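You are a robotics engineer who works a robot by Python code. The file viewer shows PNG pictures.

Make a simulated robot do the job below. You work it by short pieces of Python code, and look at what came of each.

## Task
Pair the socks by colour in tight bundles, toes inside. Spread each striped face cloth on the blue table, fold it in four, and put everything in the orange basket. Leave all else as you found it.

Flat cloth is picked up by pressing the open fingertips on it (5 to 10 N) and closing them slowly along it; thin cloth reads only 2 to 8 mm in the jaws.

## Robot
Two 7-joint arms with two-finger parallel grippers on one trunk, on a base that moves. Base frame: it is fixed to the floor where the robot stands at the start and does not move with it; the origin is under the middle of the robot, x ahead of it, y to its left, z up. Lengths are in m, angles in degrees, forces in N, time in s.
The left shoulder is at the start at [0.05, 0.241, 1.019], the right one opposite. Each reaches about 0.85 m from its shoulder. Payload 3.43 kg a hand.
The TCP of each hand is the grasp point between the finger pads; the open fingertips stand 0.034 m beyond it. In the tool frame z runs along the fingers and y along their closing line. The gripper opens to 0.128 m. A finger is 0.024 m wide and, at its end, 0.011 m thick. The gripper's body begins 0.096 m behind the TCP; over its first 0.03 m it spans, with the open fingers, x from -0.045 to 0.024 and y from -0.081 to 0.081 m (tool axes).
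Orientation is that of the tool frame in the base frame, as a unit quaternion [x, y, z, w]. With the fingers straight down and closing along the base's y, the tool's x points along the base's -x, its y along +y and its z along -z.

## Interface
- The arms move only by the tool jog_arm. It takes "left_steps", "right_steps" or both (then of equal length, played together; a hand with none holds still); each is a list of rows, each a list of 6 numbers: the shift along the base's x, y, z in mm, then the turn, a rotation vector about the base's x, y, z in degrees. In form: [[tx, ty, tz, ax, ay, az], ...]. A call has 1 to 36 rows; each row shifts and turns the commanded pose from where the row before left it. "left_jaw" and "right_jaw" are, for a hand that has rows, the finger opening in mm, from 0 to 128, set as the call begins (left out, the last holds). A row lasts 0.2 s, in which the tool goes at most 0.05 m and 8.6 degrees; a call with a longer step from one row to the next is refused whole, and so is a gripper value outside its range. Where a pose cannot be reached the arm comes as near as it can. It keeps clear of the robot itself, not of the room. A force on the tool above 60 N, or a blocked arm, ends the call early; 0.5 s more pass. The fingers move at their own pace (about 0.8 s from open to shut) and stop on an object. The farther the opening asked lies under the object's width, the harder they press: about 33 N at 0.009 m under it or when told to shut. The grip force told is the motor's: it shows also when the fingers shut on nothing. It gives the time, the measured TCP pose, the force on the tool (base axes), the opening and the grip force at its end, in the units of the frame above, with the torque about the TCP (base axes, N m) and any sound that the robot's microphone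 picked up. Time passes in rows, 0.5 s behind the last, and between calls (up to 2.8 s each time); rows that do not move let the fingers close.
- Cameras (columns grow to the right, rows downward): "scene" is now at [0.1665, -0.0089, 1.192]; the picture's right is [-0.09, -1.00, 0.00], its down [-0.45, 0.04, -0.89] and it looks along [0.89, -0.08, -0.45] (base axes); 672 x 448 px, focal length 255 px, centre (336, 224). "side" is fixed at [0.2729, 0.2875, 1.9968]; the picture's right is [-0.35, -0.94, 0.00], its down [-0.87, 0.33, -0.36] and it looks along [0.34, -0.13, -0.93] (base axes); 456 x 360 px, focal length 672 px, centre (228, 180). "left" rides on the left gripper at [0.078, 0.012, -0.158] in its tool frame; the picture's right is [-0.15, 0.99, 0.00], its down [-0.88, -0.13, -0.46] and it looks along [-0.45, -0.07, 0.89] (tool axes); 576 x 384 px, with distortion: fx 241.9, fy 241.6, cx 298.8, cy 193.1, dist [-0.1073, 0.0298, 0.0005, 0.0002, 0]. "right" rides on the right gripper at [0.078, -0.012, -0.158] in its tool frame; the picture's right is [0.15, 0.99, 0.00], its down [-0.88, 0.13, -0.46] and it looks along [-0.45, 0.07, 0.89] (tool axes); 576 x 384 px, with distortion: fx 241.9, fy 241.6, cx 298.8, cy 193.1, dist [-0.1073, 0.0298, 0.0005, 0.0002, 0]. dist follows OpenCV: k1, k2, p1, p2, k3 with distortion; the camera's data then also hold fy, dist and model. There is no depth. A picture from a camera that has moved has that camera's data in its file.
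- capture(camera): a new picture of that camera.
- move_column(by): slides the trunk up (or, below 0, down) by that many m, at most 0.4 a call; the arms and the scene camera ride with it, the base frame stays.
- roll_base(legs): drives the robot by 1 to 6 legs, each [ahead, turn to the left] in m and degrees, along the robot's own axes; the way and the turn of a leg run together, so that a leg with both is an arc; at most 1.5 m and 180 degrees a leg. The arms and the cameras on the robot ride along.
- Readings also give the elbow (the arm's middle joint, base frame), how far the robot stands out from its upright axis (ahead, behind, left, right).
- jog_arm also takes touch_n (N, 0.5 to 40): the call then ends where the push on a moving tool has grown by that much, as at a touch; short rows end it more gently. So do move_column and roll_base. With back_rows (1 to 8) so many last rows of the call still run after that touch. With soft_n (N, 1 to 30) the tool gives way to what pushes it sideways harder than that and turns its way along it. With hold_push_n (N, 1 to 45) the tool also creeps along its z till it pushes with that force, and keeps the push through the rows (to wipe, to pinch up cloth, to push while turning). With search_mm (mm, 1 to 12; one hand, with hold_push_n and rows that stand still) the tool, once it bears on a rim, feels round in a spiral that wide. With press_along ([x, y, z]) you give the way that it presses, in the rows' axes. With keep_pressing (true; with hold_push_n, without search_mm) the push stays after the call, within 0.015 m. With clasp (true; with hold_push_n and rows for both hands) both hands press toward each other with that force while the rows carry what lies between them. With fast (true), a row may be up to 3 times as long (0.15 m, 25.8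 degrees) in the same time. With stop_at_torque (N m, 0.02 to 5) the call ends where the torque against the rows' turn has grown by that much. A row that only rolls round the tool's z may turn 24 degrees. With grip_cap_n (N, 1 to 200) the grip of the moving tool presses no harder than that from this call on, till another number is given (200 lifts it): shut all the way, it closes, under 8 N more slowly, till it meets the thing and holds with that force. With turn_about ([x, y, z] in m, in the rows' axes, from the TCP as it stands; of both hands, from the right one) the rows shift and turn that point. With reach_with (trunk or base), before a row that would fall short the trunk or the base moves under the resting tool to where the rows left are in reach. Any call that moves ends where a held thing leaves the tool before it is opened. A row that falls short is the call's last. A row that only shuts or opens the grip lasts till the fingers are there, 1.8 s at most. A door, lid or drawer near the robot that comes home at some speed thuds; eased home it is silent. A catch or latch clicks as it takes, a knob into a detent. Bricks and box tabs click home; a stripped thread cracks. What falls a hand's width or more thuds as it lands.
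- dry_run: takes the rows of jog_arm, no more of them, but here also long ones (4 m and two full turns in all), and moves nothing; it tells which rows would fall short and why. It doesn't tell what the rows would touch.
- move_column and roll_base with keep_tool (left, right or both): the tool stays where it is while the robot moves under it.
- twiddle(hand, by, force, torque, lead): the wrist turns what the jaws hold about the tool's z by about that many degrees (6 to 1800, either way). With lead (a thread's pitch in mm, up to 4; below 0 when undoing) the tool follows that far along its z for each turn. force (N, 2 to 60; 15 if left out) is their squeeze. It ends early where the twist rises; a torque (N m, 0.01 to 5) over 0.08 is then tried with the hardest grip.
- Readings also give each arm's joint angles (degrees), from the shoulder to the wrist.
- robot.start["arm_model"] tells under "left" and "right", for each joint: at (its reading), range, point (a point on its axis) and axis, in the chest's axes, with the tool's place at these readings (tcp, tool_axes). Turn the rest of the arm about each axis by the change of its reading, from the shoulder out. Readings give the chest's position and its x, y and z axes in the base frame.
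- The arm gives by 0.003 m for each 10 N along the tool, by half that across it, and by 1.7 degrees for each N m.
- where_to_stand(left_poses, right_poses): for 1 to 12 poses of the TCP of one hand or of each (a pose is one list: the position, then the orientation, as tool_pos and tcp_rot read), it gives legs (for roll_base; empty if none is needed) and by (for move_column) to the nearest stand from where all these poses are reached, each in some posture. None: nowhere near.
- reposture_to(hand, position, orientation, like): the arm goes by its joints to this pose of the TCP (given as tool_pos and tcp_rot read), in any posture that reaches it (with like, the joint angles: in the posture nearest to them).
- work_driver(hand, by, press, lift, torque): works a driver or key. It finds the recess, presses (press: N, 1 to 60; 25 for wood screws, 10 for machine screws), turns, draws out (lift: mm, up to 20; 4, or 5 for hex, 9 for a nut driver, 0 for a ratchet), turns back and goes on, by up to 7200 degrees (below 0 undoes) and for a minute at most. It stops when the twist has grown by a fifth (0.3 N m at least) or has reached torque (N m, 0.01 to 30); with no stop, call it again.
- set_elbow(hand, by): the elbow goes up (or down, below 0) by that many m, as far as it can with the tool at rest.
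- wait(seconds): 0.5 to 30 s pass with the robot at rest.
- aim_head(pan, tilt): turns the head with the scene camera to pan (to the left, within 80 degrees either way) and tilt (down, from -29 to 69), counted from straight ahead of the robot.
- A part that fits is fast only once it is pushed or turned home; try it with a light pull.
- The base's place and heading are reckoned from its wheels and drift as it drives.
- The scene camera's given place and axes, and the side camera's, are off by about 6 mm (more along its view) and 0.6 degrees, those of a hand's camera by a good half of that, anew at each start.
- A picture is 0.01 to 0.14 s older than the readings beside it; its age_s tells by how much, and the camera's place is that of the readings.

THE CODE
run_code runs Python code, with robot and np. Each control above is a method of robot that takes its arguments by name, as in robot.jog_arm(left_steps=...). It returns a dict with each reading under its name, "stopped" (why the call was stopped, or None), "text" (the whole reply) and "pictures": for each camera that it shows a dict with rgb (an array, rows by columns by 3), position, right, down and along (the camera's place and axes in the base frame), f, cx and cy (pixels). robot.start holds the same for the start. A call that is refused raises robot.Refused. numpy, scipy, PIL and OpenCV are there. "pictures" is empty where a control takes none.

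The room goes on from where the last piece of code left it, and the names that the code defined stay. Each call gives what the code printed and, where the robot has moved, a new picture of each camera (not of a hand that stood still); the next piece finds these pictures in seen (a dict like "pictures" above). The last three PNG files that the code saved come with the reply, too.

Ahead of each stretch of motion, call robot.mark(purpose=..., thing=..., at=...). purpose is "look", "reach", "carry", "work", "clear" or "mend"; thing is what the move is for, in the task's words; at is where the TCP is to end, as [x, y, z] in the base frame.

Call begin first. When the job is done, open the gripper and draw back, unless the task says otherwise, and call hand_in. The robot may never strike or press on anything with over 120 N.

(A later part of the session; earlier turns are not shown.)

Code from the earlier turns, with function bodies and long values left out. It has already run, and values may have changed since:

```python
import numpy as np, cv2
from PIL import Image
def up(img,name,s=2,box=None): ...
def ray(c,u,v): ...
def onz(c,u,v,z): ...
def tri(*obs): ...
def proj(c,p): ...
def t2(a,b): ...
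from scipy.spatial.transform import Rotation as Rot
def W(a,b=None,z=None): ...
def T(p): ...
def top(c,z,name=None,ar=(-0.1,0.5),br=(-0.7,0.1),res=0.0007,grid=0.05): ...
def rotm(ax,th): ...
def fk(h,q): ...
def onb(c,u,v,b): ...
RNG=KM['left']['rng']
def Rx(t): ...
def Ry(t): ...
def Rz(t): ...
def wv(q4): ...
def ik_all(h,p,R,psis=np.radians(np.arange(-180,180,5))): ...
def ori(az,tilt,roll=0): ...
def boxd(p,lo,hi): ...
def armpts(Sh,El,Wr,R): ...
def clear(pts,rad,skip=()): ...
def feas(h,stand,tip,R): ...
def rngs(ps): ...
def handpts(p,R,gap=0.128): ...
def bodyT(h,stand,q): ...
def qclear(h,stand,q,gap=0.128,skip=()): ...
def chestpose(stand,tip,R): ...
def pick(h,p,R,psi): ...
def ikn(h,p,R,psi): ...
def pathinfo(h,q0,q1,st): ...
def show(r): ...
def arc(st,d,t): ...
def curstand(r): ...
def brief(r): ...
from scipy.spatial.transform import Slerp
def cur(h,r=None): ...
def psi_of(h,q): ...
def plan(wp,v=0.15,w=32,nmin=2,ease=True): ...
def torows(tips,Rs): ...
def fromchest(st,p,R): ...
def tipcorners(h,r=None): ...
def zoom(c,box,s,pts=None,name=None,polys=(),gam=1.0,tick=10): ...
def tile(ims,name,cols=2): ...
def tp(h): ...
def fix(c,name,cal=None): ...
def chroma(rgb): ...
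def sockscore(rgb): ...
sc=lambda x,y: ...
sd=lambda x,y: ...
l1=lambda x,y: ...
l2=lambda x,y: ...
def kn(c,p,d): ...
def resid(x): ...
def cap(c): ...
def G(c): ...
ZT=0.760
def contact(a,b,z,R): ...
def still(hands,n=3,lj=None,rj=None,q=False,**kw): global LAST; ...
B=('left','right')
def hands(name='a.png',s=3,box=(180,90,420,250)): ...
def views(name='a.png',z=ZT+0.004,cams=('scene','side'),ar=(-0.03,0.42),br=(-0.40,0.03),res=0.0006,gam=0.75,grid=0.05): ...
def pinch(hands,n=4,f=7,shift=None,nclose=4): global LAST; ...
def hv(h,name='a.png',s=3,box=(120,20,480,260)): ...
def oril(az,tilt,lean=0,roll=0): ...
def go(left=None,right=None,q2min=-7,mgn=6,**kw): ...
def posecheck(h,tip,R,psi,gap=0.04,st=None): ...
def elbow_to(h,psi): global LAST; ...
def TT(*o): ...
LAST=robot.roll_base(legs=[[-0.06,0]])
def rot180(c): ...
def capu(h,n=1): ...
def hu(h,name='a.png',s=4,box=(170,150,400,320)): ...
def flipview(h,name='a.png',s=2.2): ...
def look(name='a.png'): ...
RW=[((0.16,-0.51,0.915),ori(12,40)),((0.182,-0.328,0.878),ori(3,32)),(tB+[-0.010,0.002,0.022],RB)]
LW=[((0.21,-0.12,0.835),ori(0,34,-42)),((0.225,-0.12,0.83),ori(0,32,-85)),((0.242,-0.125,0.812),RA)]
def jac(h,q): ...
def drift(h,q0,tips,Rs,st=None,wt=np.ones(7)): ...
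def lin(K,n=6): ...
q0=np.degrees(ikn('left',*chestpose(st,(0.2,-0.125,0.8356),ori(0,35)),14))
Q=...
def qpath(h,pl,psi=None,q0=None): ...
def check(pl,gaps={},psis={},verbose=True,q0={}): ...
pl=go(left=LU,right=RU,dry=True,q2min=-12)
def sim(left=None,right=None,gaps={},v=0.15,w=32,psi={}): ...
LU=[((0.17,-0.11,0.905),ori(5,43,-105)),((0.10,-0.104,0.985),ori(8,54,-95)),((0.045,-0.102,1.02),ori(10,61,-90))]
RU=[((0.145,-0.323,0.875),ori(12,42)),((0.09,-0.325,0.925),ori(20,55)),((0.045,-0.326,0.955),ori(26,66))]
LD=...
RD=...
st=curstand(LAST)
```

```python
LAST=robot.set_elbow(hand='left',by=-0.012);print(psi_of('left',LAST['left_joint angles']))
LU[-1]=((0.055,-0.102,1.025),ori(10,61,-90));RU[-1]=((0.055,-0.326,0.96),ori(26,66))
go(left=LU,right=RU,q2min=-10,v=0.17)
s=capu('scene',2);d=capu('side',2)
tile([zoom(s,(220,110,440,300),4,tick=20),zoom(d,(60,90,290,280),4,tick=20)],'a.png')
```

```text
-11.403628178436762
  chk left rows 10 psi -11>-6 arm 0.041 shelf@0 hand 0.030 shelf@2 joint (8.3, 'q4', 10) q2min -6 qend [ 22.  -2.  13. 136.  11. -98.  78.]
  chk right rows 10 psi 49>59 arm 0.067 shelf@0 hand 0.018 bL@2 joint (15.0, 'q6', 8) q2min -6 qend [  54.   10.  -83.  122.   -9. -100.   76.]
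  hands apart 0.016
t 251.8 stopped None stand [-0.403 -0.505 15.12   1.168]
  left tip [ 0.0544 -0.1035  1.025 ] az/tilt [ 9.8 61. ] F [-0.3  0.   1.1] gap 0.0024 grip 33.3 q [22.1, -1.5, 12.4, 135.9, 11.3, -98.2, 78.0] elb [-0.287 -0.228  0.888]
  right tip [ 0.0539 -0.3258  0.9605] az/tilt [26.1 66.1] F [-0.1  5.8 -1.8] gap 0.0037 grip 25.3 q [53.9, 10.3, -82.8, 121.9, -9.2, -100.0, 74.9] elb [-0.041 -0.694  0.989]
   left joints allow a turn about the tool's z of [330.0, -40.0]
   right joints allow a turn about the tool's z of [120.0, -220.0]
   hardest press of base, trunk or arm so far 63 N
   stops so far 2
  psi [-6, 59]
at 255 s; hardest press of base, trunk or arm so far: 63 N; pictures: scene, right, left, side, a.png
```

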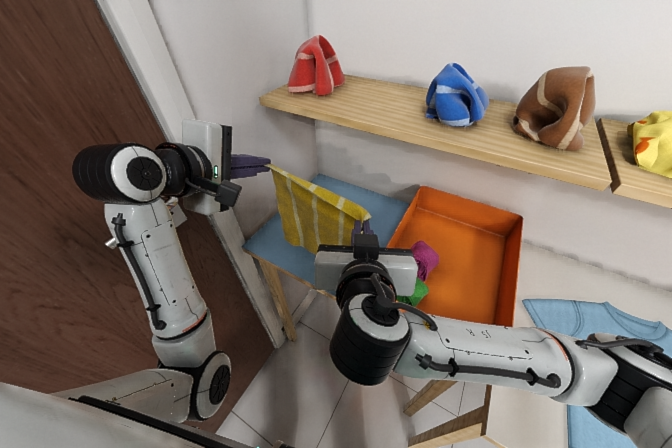

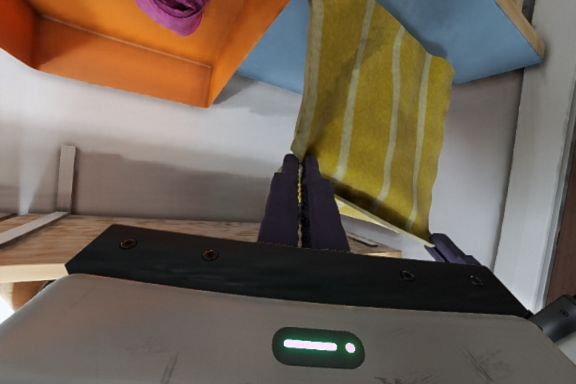

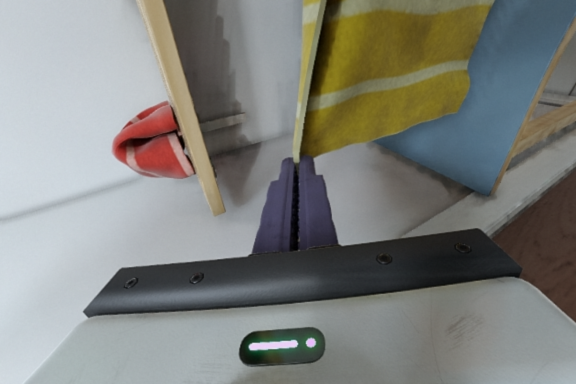

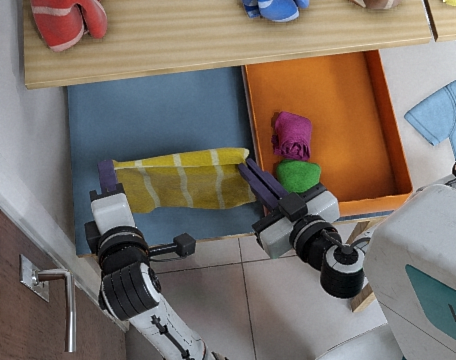

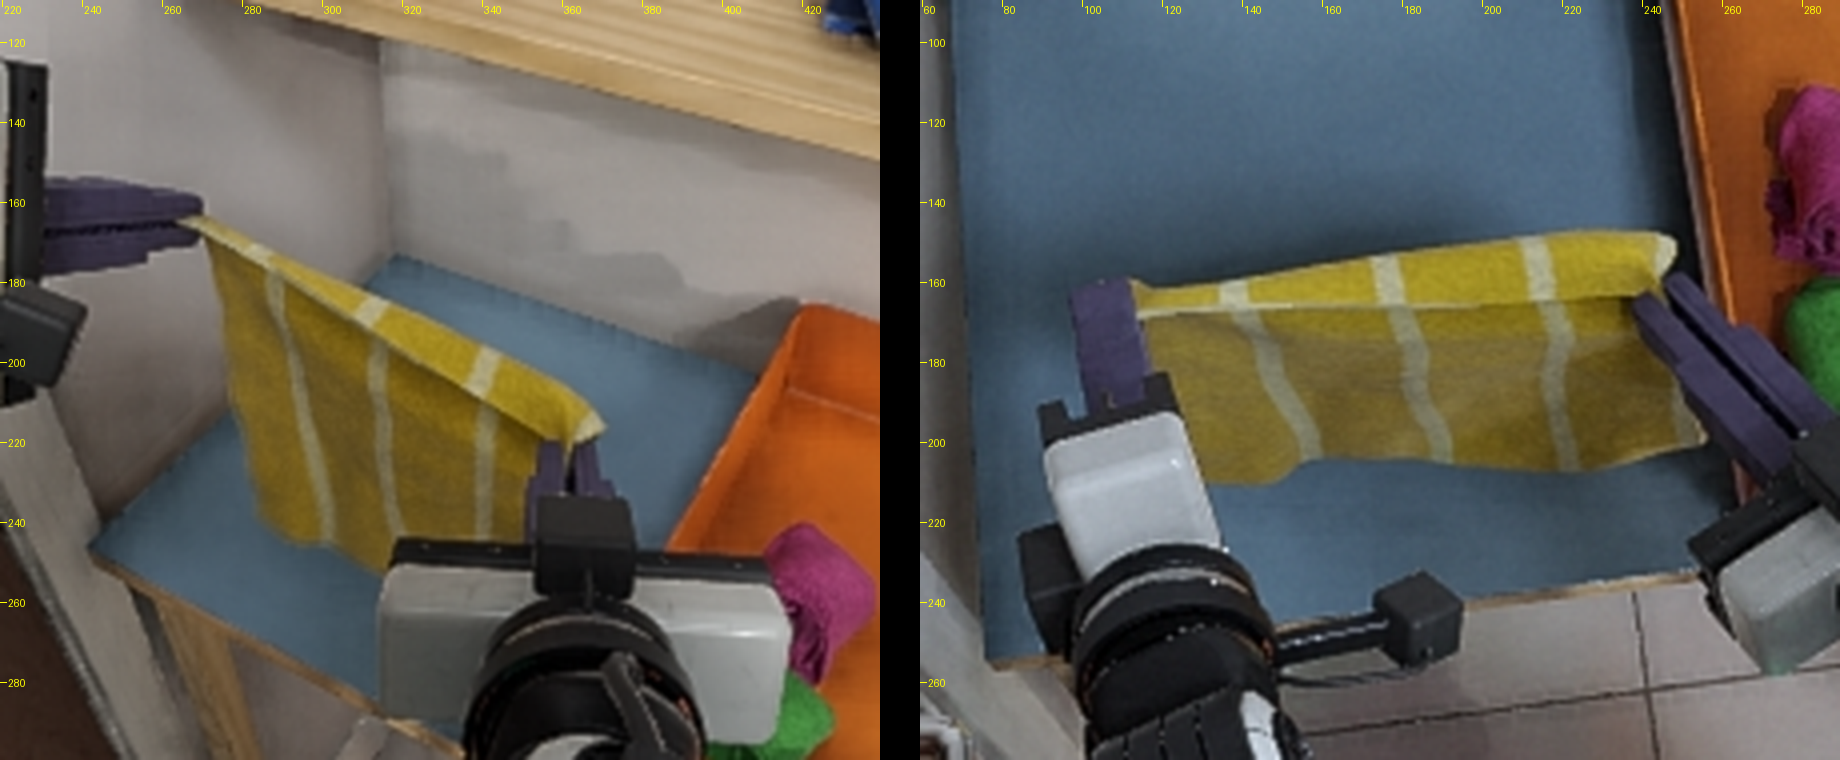

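```python
print('bottom',TT((s,301,246),(d,157,204)))
Ls=[(0.045,-0.094,1.005),(0.072,-0.088,0.968),(0.138,-0.082,0.905),(0.213,-0.077,0.832),(0.279,-0.074,0.774)]
Rs_=[(0.043,0,0.94),(0.068,0,0.903),(0.122,0,0.847),(0.174,0,0.795),(0.205,0,0.771)]
def setb(L,R_,dist): return [(r_[0],l_[1]-np.sqrt(dist**2-(l_[0]-r_[0])**2-(l_[2]-r_[2])**2),r_[2]) for l_,r_ in zip(L,R_)]
Rs_=setb(Ls,Rs_,0.229);print(np.round(Rs_,3))
LD=list(zip(Ls,[ori(14,60,-90),ori(16,56,-90),ori(16,48,-90),ori(14,40,-90),ori(12,33,-90)]))
RD=list(zip(Rs_,[ori(25,64),ori(22,56),ori(17,45),ori(13,36),ori(10,30)]))
go(left=LD,right=RD,q2min=-10,v=0.14,dry=True);
```

```text
bottom (array([ 0.0636, -0.1605,  0.7895]), [0.0027, 0.0027])
[[ 0.043 -0.314  0.94 ]
 [ 0.068 -0.308  0.903]
 [ 0.122 -0.303  0.847]
 [ 0.174 -0.3    0.795]
 [ 0.205 -0.291  0.771]]
  left q2 min -3.7 margins [ 84.  19. 135.   7. 153.  17.  88.]
  chk left rows 14 psi -6>-6 arm 0.030 shelf@14 hand 0.031 handle@0 joint (7.3, 'q4', 1) q2min -4 qend [ 58.  -1.   6.  31.  -2. -57.  84.]
  chk right rows 14 psi 59>50 arm 0.062 bL@12 hand 0.029 bL@14 joint (12.4, 'q2', 14) q2min -11 qend [ 59. -11. -65.  48.  21. -74.  61.]
  hands apart 0.029
  dry: every row is in reach
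at 256 s; hardest press of base, trunk or arm so far: 63 N; pictures: scene, side
```

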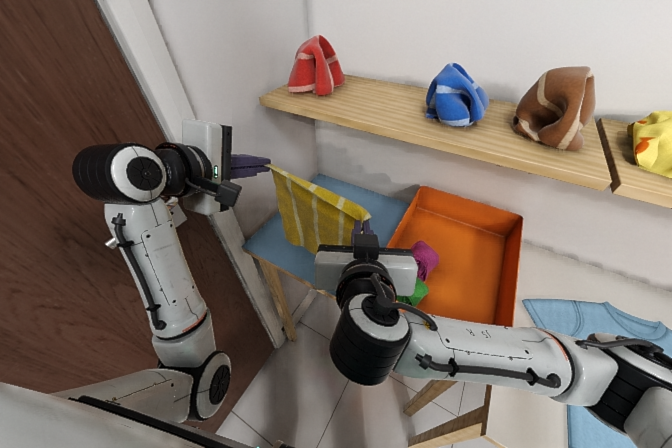

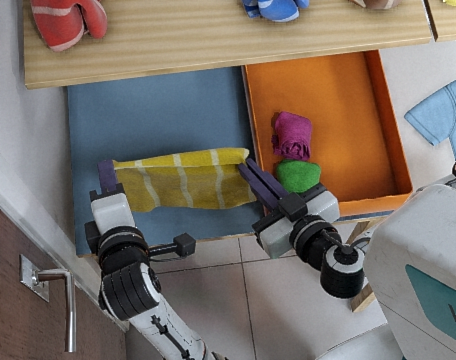

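```python
Ls=[(0.042,-0.094,0.995),(0.07,-0.088,0.96),(0.138,-0.082,0.898),(0.213,-0.077,0.828),(0.279,-0.074,0.774)]
Rs_=setb(Ls,[(0.04,0,0.93),(0.066,0,0.895),(0.122,0,0.84),(0.174,0,0.792),(0.205,0,0.771)],0.229)
LD=list(zip(Ls,[ori(14,59,-90),ori(16,56,-90),ori(16,48,-90),ori(14,41,-90),ori(12,36,-90)]))
RD=list(zip(Rs_,[ori(25,63),ori(22,56),ori(17,45),ori(13,36),ori(11,31)]))
go(left=LD,right=RD,q2min=-10,v=0.14)
look('a.png')
r=capu('right',2);l=capu('left',2)
tile([zoom(l,(100,160,410,384),3,gam=.7,tick=20),zoom(r,(40,130,370,354),3,gam=.7,tick=20)],'b.png')
```

```text
chk left rows 14 psi -6>-6 arm 0.040 handle@4 hand 0.030 handle@3 joint (7.0, 'q4', 2) q2min -4 qend [ 54.  -1.   6.  38.  -2. -56.  83.]
  chk right rows 14 psi 59>51 arm 0.060 bL@12 hand 0.028 bL@14 joint (13.5, 'q2', 14) q2min -10 qend [ 58. -10. -66.  50.  21. -74.  61.]
  hands apart 0.025
t 259.3 stopped None stand [-0.403 -0.506 15.12   1.169]
  left tip [ 0.2805 -0.0724  0.7743] az/tilt [12.2 36.3] F [-0.8 -1.3  1.2] gap 0.0024 grip 33.0 q [54.3, -1.6, 7.0, 37.4, -2.4, -55.4, 82.8] elb [-0.162 -0.197  1.004]
  right tip [ 0.2054 -0.2909  0.7709] az/tilt [10.6 30.7] F [-0.7  2.9  0.4] gap 0.0037 grip 25.4 q [58.0, -10.0, -64.6, 49.6, 20.2, -73.8, 60.3] elb [-0.059 -0.588  1.016]
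   left joints allow a turn about the tool's z of [280.0, -100.0]
   right joints allow a turn about the tool's z of [70.0, -250.0]
   hardest press of base, trunk or arm so far 63 N
   stops so far 2
  psi [-7, 49]
at 259 s; hardest press of base, trunk or arm so far: 63 N; pictures: scene, right, left, side, a.png, b.png
```

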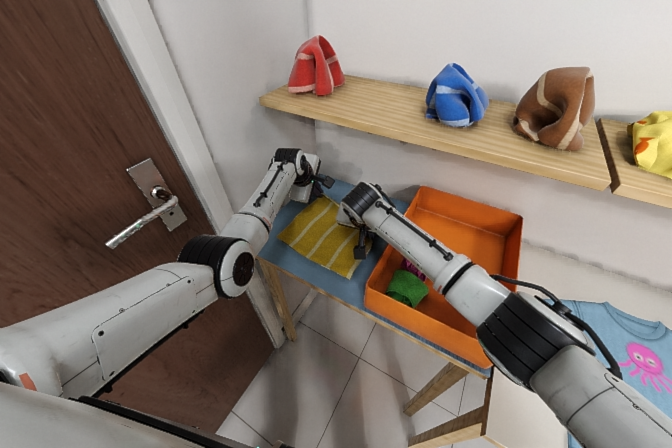

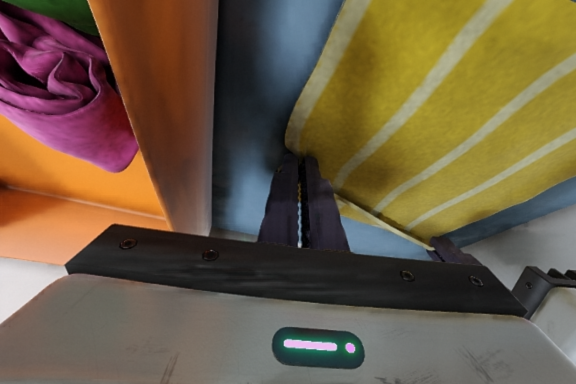

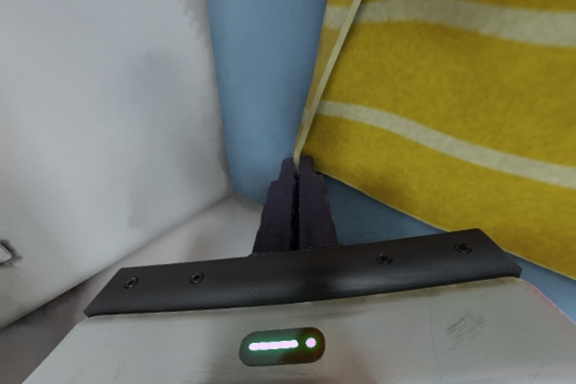

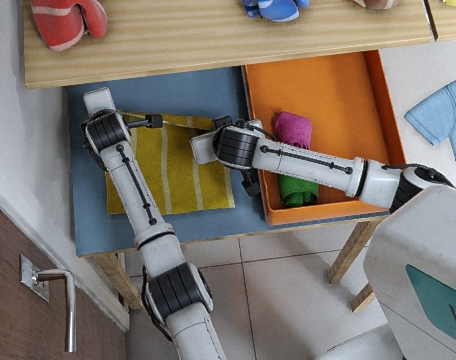

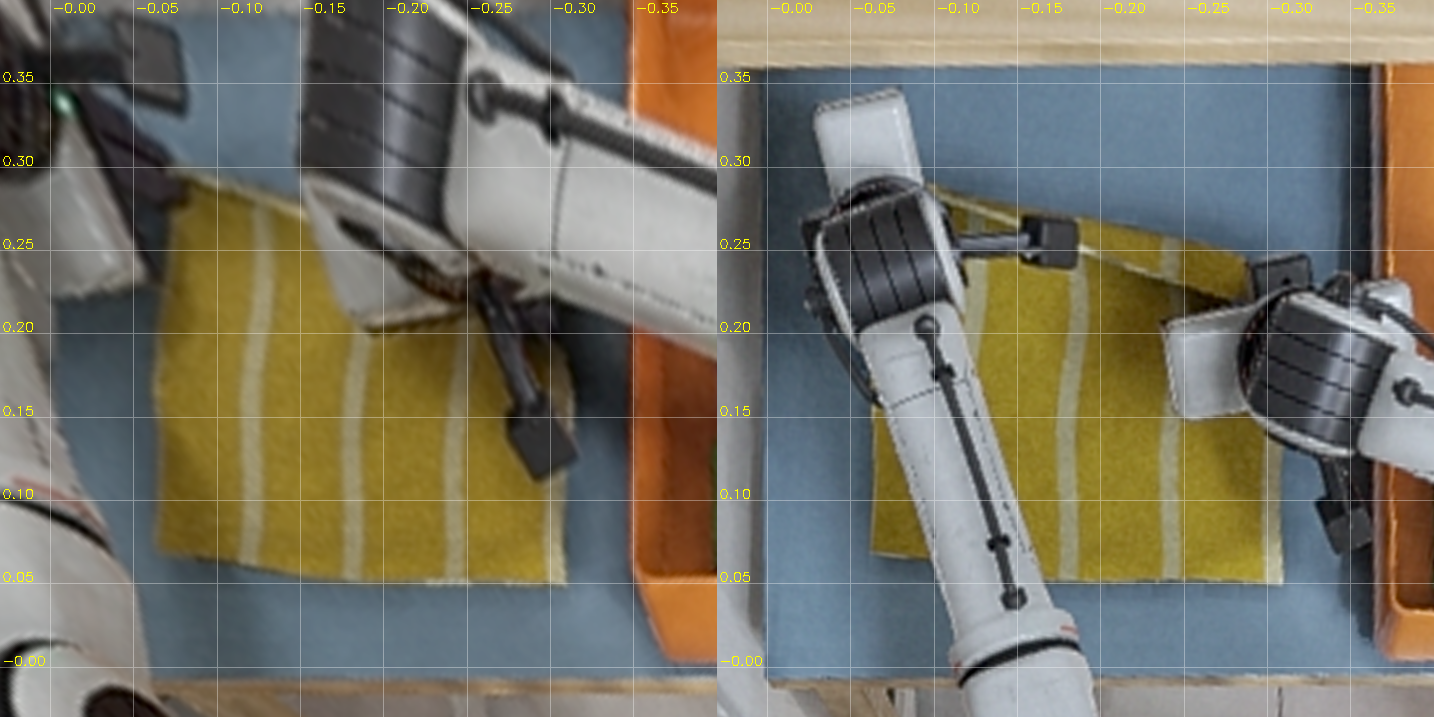

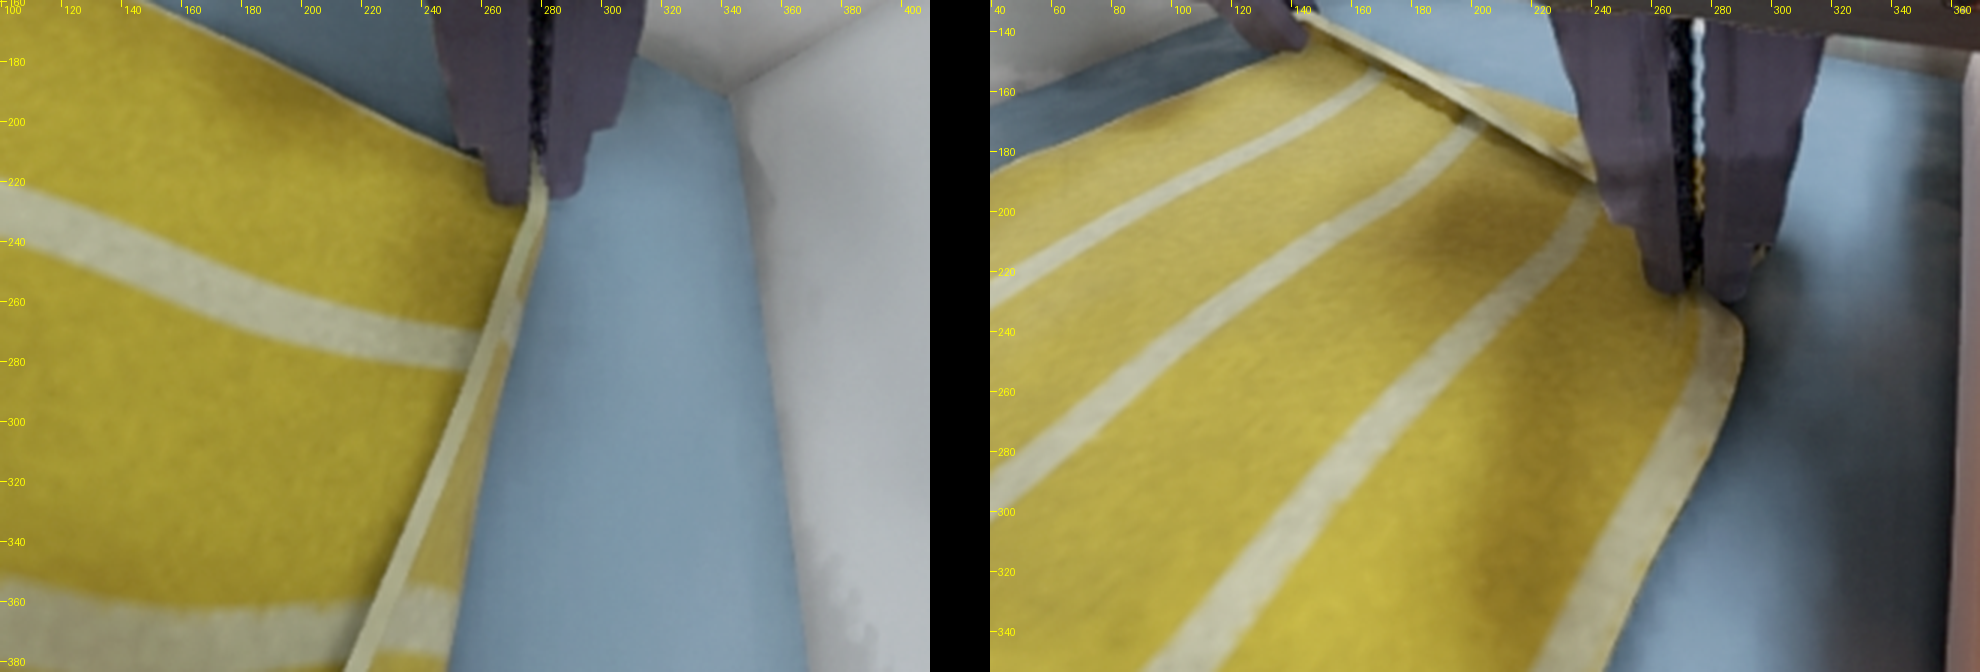

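```python
robot.mark(purpose='clear',thing='yellow face cloth',at=list(W(np.array([0.25,-0.18,0.83]))))
tl,Rl=cur('left');tr,Rr=cur('right')
go(left=[(tl+[0.004,0,0.003],Rl)],right=[(tr+[0,0.002,0.002],Rr)],lj=24,rj=30,nmin=2,hold=1,quiet=True)
go(left=[(tl+[0.006,0,0.022],ori(12,39,-90))],right=[(tr+[-0.004,0.002,0.018],ori(11,32))],v=0.08)
look('a.png')
r=capu('right',2);l=capu('left',2)
tile([zoom(l,(100,160,410,384),3,gam=.7,tick=20),zoom(r,(40,130,370,354),3,gam=.7,tick=20)],'b.png')
```

```text
chk left rows 3 psi -7>-7 arm 0.034 shelf@3 hand 0.047 wall@0 joint (21.0, 'q2', 3) q2min -2 qend [ 53.  -2.   7.  43.  -2. -57.  82.]
  chk right rows 3 psi 49>50 arm 0.063 bL@0 hand 0.029 bL@0 joint (12.7, 'q2', 0) q2min -10 qend [ 58.  -9. -65.  54.  19. -77.  62.]
  hands apart 0.026
t 261.7 stopped None stand [-0.403 -0.505 15.12   1.168]
  left tip [ 0.2868 -0.0725  0.7954] az/tilt [12.5 38.8] F [1.7 4.1 1.9] gap 0.0245 grip 0.1 q [53.1, -2.1, 6.8, 42.5, -2.5, -56.7, 82.8] elb [-0.165 -0.2    0.998]
  right tip [ 0.2018 -0.2889  0.7882] az/tilt [10.7 31.9] F [ 0.2 -0.1 -1.6] gap 0.0299 grip 0.0 q [59.2, -8.7, -66.4, 53.9, 21.1, -76.4, 62.4] elb [-0.053 -0.593  1.019]
   left joints allow a turn about the tool's z of [290.0, -100.0]
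   right joints allow a turn about the tool's z of [80.0, -250.0]
   hardest press of base, trunk or arm so far 63 N
   stops so far 2
  psi [-7, 52]
at 262 s; hardest press of base, trunk or arm so far: 63 N; pictures: scene, right, left, side, a.png, b.png
```

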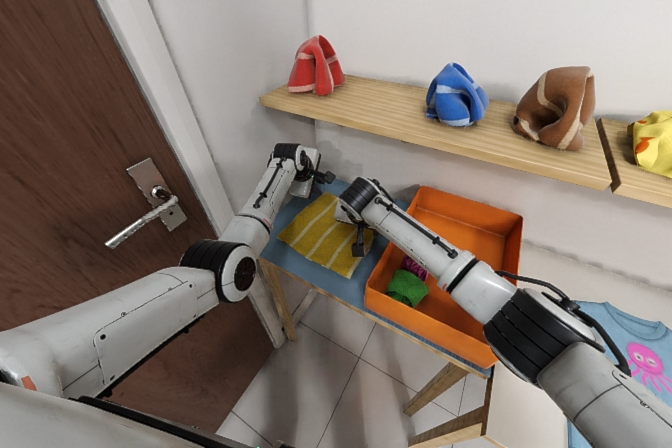

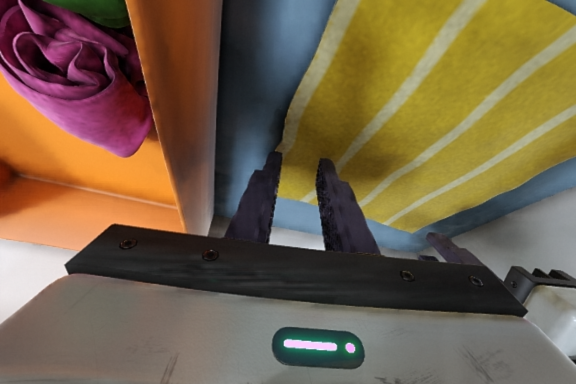

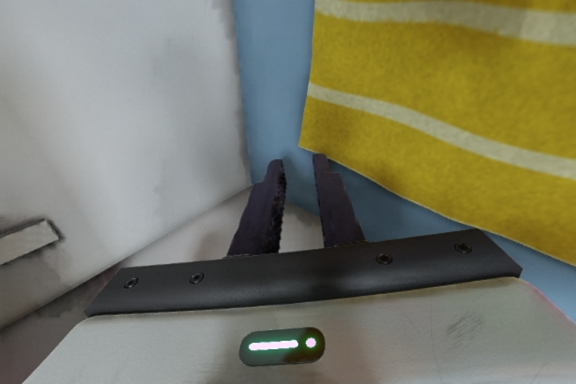

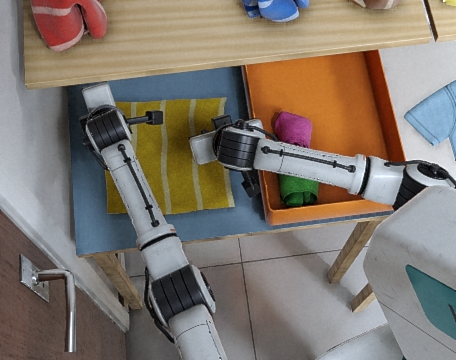

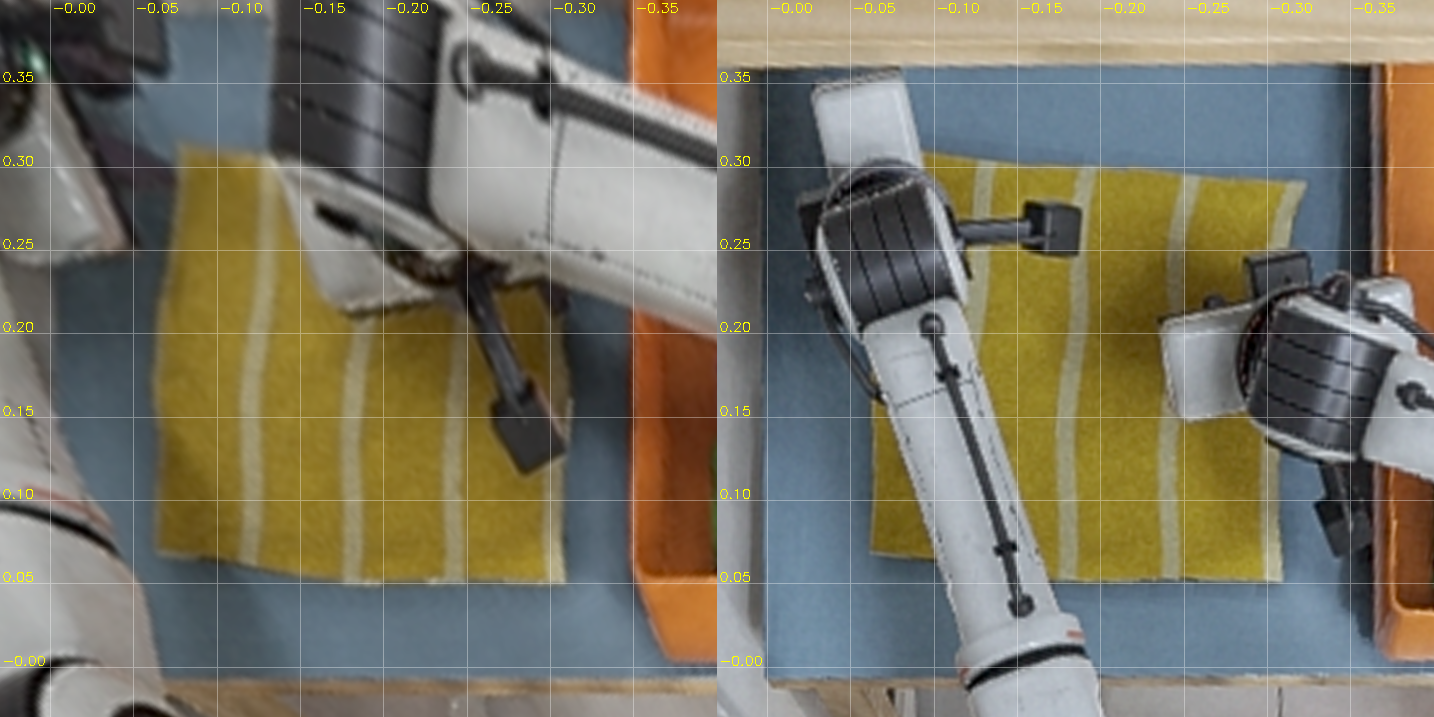

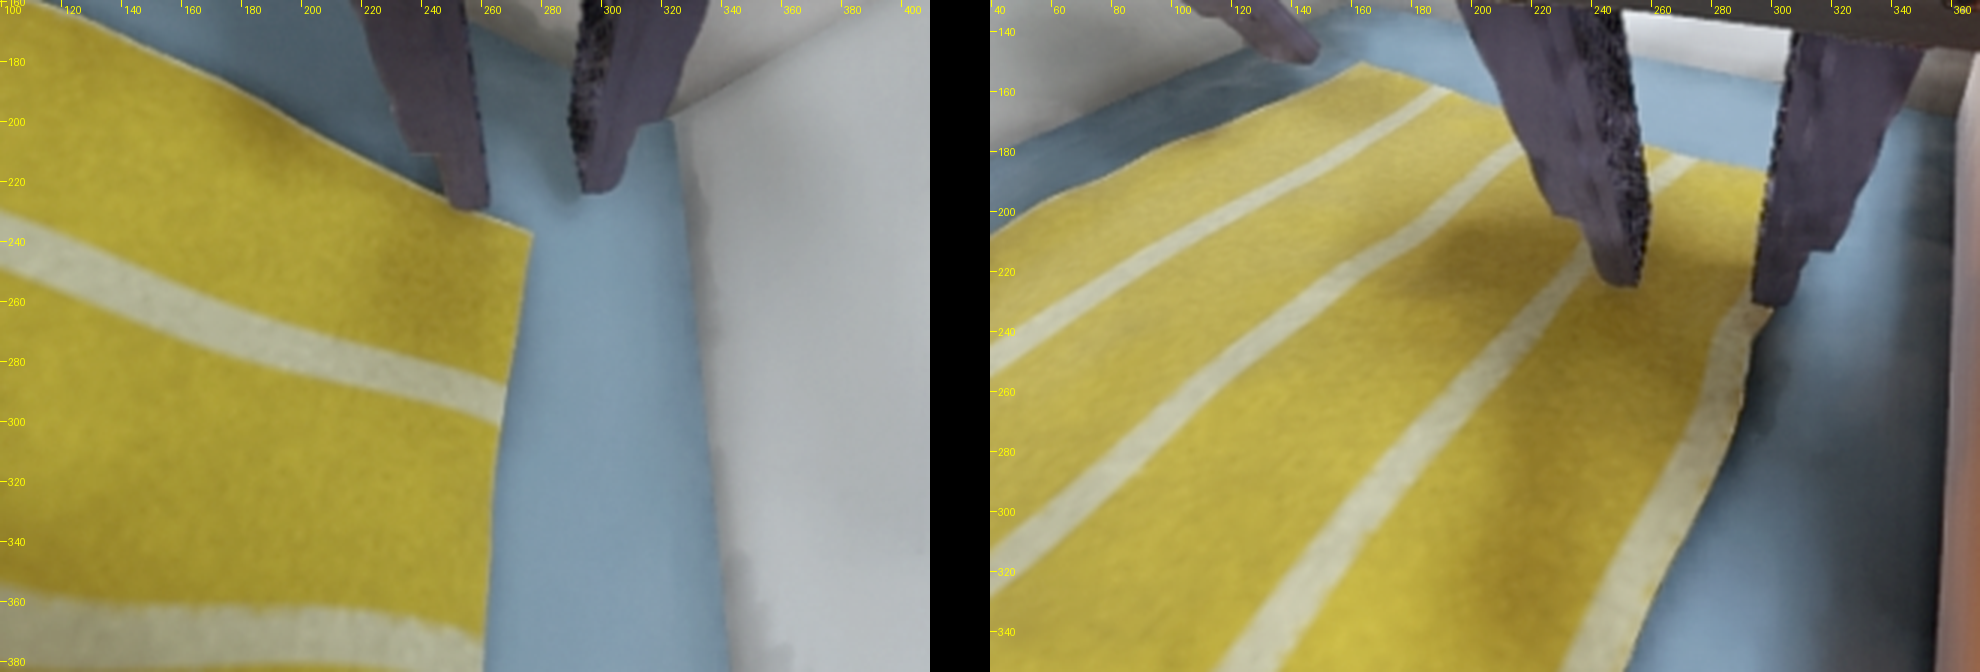

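```python
d=capu('side',4);s=capu('scene',4)
def rect(c,z=ZT+0.003,ar=(0.0,0.36),br=(-0.36,0.0),res=0.0004,grid=0.02,gam=0.75):
    cc=dict(c,rgb=(255*(c['rgb']/255.)**gam).astype(np.uint8));return Image.fromarray(top(cc,z,ar=ar,br=br,res=res,grid=grid))
tile([rect(s),rect(d)],'a.png')
RL=ori(12,38);RR=ori(10,33)
cL=contact(0.078,-0.069,0.7635,RL);cR=contact(0.060,-0.303,0.7635,RR)
LW=[((0.20,-0.078,0.82),ori(12,39,-55)),((0.11,-0.074,0.805),ori(12,38,-12)),(cL+[0,0,0.006],RL)]
RW=[((0.15,-0.295,0.80),ori(10,32)),((0.09,-0.30,0.795),RR),(cR+[0,0,0.006],RR)]
sim(LW,RW,gaps={'left':30,'right':30},w=40)
LF=[((0.125,-0.088,0.835),ori(12,40)),((0.19,-0.092,0.865),ori(12,40)),((0.25,-0.095,0.825),ori(12,39)),((0.283,-0.097,0.778),ori(12,38))]
RF=[((0.107,-0.292,0.835),ori(12,38)),((0.172,-0.296,0.865),ori(14,42)),((0.232,-0.30,0.825),ori(14,40)),((0.265,-0.302,0.778),ori(14,36))]
sim(LW+LF,RW+RF,gaps={'left':4,'right':4},w=40);
```

```text
chk left rows 13 psi -7>31 arm -0.001 handle@13 hand 0.013 wall@13 joint (20.9, 'q2', 0) q2min -2 qend [ 15.  26. -11. 102.  21. -73.  12.]
  chk right rows 13 psi 52>48 arm 0.064 bF@13 hand 0.018 bL@13 joint (14.3, 'q2', 0) q2min -9 qend [ 48.  -4. -74.  83.  13. -94.  78.]
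  hands apart 0.008
  chk left rows 22 psi -7>22 arm -0.001 handle@12 hand 0.013 wall@12 joint (20.9, 'q2', 0) q2min -2 qend [ 52.   6. -21.  44.  16. -55.   8.]
  chk right rows 22 psi 52>54 arm 0.047 shelf@21 hand 0.017 bL@22 joint (14.3, 'q2', 0) q2min -9 qend [ 61.  -8. -66.  43.  22. -63.  55.]
  hands apart 0.008
at 262 s; hardest press of base, trunk or arm so far: 63 N; pictures: a.png
```

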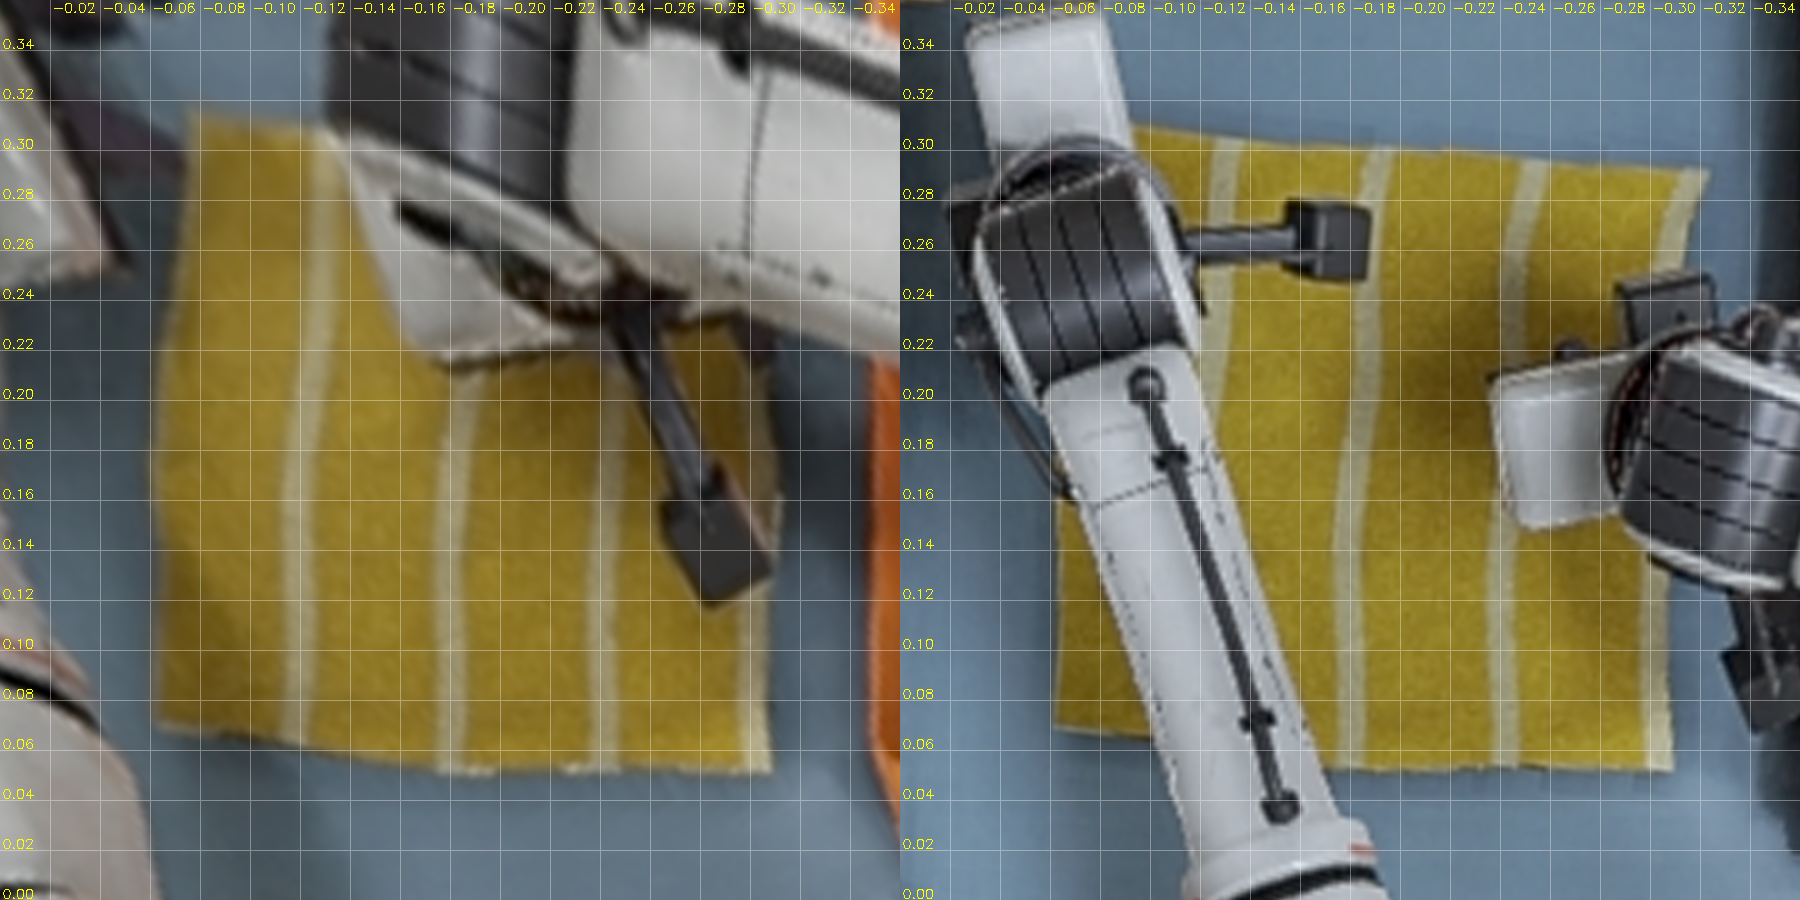

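```python
for az,tl in((12,38),(18,45),(20,52)):
  for p in(-7,-22):
    RL=ori(az,tl);cL=contact(0.078,-0.069,0.7635,RL)
    LW=[((0.22,-0.07,0.82),ori(8,40,-50)),((0.125,-0.07,0.805),ori(az-2,tl,-8)),(cL+[0,0,0.006],RL)]
    RW=[((0.13,-0.30,0.80),ori(10,32)),((0.085,-0.303,0.795),RR),(cR+[0,0,0.006],RR)]
    print(az,tl,p);sim(LW,RW,gaps={'left':30,'right':30},w=40,psi={'left':p})
```

```text
12 38 -7
  chk left rows 14 psi -7>30 arm -0.004 handle@12 hand 0.009 wall@10 joint (20.9, 'q2', 0) q2min -2 qend [ 15.  25. -10. 102.  21. -73.  11.]
  chk right rows 14 psi 52>48 arm 0.064 bF@14 hand 0.018 bL@14 joint (14.3, 'q2', 0) q2min -9 qend [ 48.  -4. -74.  83.  13. -94.  78.]
  hands apart 0.023
12 38 -22
  chk left rows 14 psi -22>12 arm -0.001 handle@14 hand 0.009 wall@10 joint (15.6, 'q2', 1) q2min -7 qend [ 14.  11.   2. 102.  13. -77.  -3.]
  chk right rows 14 psi 52>48 arm 0.064 bF@14 hand 0.018 bL@14 joint (14.3, 'q2', 0) q2min -9 qend [ 48.  -4. -74.  83.  13. -94.  78.]
  hands apart 0.023
18 45 -7
  chk left rows 13 psi -7>29 arm 0.017 handle@10 hand 0.018 wall@7 joint (20.9, 'q2', 0) q2min -2 qend [  9.  24. -11. 105.  11. -66.  20.]
  chk right rows 13 psi 52>48 arm 0.064 bF@13 hand 0.018 bL@13 joint (14.3, 'q2', 0) q2min -9 qend [ 48.  -4. -74.  83.  13. -94.  78.]
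  hands apart 0.023
18 45 -22
  chk left rows 13 psi -22>10 arm 0.022 handle@12 hand 0.018 wall@7 joint (15.7, 'q2', 1) q2min -7 qend [  8.   9.   1. 105.   6. -68.   4.]
  chk right rows 13 psi 52>48 arm 0.064 bF@13 hand 0.018 bL@13 joint (14.3, 'q2', 0) q2min -9 qend [ 48.  -4. -74.  83.  13. -94.  78.]
  hands apart 0.023
20 52 -7
  chk left rows 13 psi -7>28 arm 0.022 handle@7 hand 0.019 wall@6 joint (20.9, 'q2', 0) q2min -2 qend [  4.  23. -11. 107.   3. -57.  25.]
  chk right rows 13 psi 52>48 arm 0.064 bF@13 hand 0.018 bL@13 joint (14.3, 'q2', 0) q2min -9 qend [ 48.  -4. -74.  83.  13. -94.  78.]
  hands apart 0.023
20 52 -22
  chk left rows 13 psi -22>10 arm 0.033 shelf@0 hand 0.019 wall@6 joint (15.6, 'q2', 1) q2min -7 qend [  3.   8.   0. 107.   2. -58.   8.]
  chk right rows 13 psi 52>48 arm 0.064 bF@13 hand 0.018 bL@13 joint (14.3, 'q2', 0) q2min -9 qend [ 48.  -4. -74.  83.  13. -94.  78.]
  hands apart 0.023
at 262 s; hardest press of base, trunk or arm so far: 63 N; pictures: none, as the robot has not moved
```

```python
RL=ori(19,50);RR=ori(10,35)
cL=contact(0.080,-0.069,0.7635,RL);cR=contact(0.062,-0.303,0.7635,RR)
LW=[((0.215,-0.08,0.818),ori(13,44,-50)),((0.13,-0.076,0.797),ori(18,50,-8)),(cL+[0,0,0.003],RL)]
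RW=[((0.13,-0.30,0.80),ori(10,33)),((0.085,-0.303,0.79),RR),(cR+[0,0,0.003],RR)]
robot.mark(purpose='reach',thing='yellow face cloth',at=list(W(cL-0.034*RL[:,2])))
go(left=LW,right=RW,lj=30,rj=30,w=40,q2min=-9)
r=capu('right',2);l=capu('left',2)
tile([zoom(l,(190,160,370,300),4,gam=.7,tick=20),zoom(r,(190,160,370,300),4,gam=.7,tick=20)],'a.png')
```

```text
chk left rows 13 psi -7>32 arm 0.033 shelf@0 hand 0.031 wall@13 joint (20.9, 'q2', 0) q2min -2 qend [  6.  26. -13. 106.   6. -59.  26.]
  chk right rows 13 psi 52>49 arm 0.060 bF@13 hand 0.017 bL@13 joint (14.3, 'q2', 0) q2min -9 qend [ 47.  -4. -76.  84.  10. -93.  80.]
  hands apart 0.007
t 265.3 stopped None stand [-0.403 -0.505 15.12   1.168]
  left tip [ 0.0864 -0.0658  0.7747] az/tilt [19.1 50. ] F [-0.5  1.4  0.4] gap 0.0296 grip 0.1 q [6.4, 26.3, -14.0, 106.0, 6.7, -58.7, 27.4] elb [-0.404 -0.118  0.892]
  right tip [ 0.0705 -0.3011  0.7734] az/tilt [10.4 35.2] F [-0.3  0.3  1.4] gap 0.0299 grip 0.0 q [47.3, -3.6, -75.4, 83.8, 10.2, -93.1, 79.4] elb [-0.08  -0.628  0.962]
   left joints allow a turn about the tool's z of [300.0, -80.0]
   right joints allow a turn about the tool's z of [100.0, -290.0]
   hardest press of base, trunk or arm so far 63 N
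   stops so far 2
  psi [33, 49]
at 265 s; hardest press of base, trunk or arm so far: 63 N; pictures: scene, right, left, side, a.png
```

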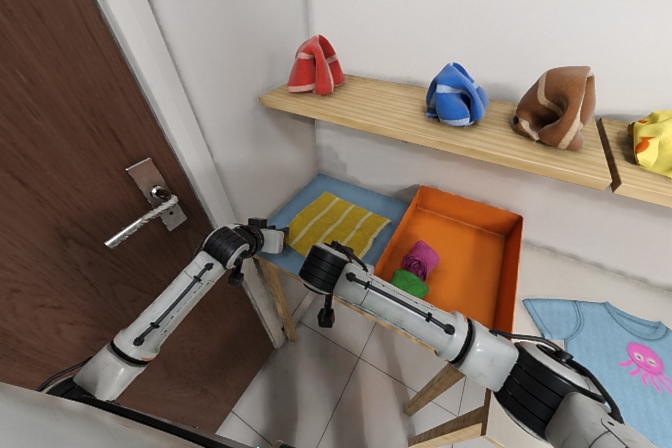

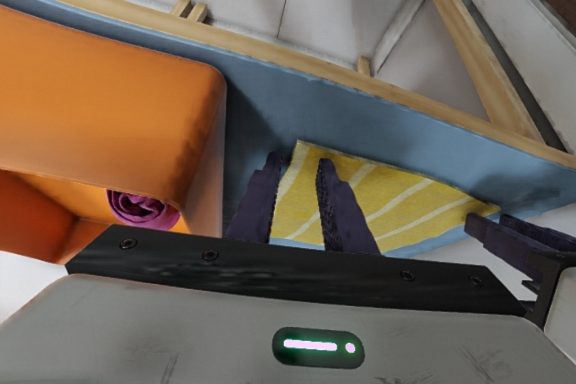

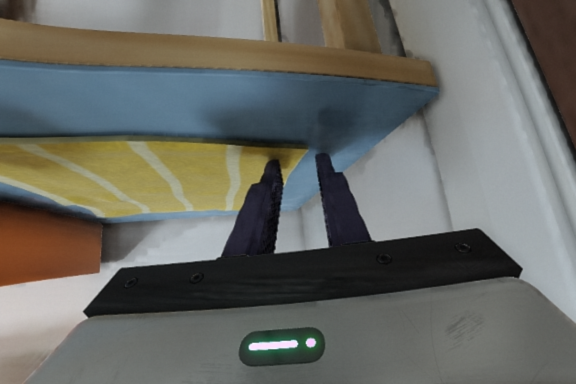

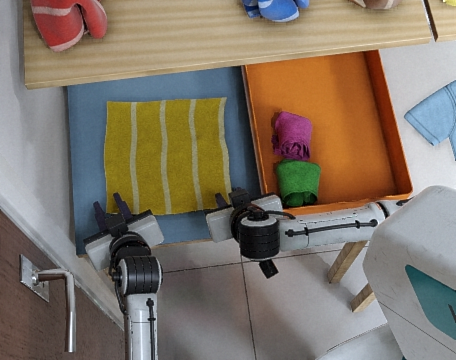

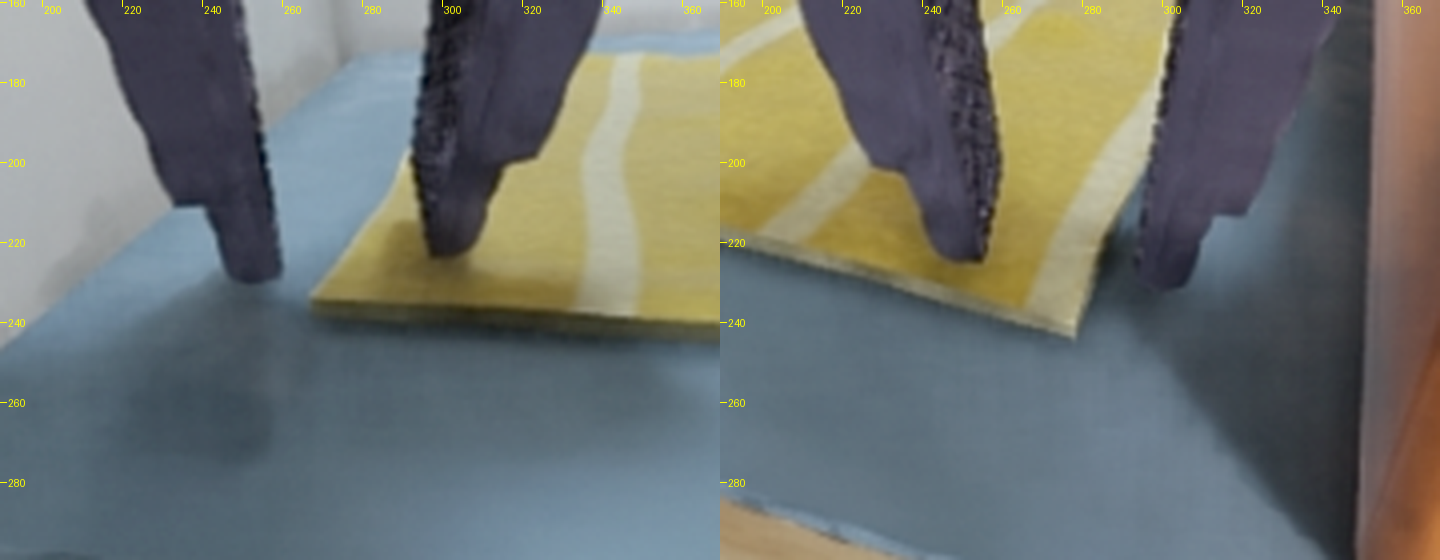

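```python
pinch(B,n=3,f=7,shift={'left':-0.012*RL[:,1],'right':0.012*RR[:,1]},nclose=6)
r=capu('right',2);l=capu('left',2)
tile([zoom(l,(190,160,370,300),4,gam=.7,tick=20),zoom(r,(190,160,370,300),4,gam=.7,tick=20),rect(capu('side',2),res=0.0006)],'a.png',cols=3)
```

```text
pressed [('left', array([ 0.0864, -0.0658,  0.7717]), 5.6), ('right', array([ 0.0707, -0.301 ,  0.7693]), 4.9)]
t 267.6 stopped None stand [-0.404 -0.506 15.12   1.168]
  left tip [ 0.0907 -0.0773  0.7716] az/tilt [19.  50.5] F [-0.5  3.8  6.9] gap 0.0024 grip 33.0 q [6.5, 24.5, -14.9, 105.3, 4.4, -58.1, 28.2] elb [-0.401 -0.127  0.888]
  right tip [ 0.0683 -0.289   0.7695] az/tilt [ 9.7 35.6] F [ 0.9 -1.8  7.4] gap 0.0024 grip 32.8 q [47.1, -6.3, -75.7, 79.9, 9.0, -92.1, 79.7] elb [-0.086 -0.614  0.963]
   left joints allow a turn about the tool's z of [300.0, -70.0]
   right joints allow a turn about the tool's z of [90.0, -280.0]
   hardest press of base, trunk or arm so far 63 N
   stops so far 2
at 268 s; hardest press of base, trunk or arm so far: 63 N; pictures: scene, right, left, side
```

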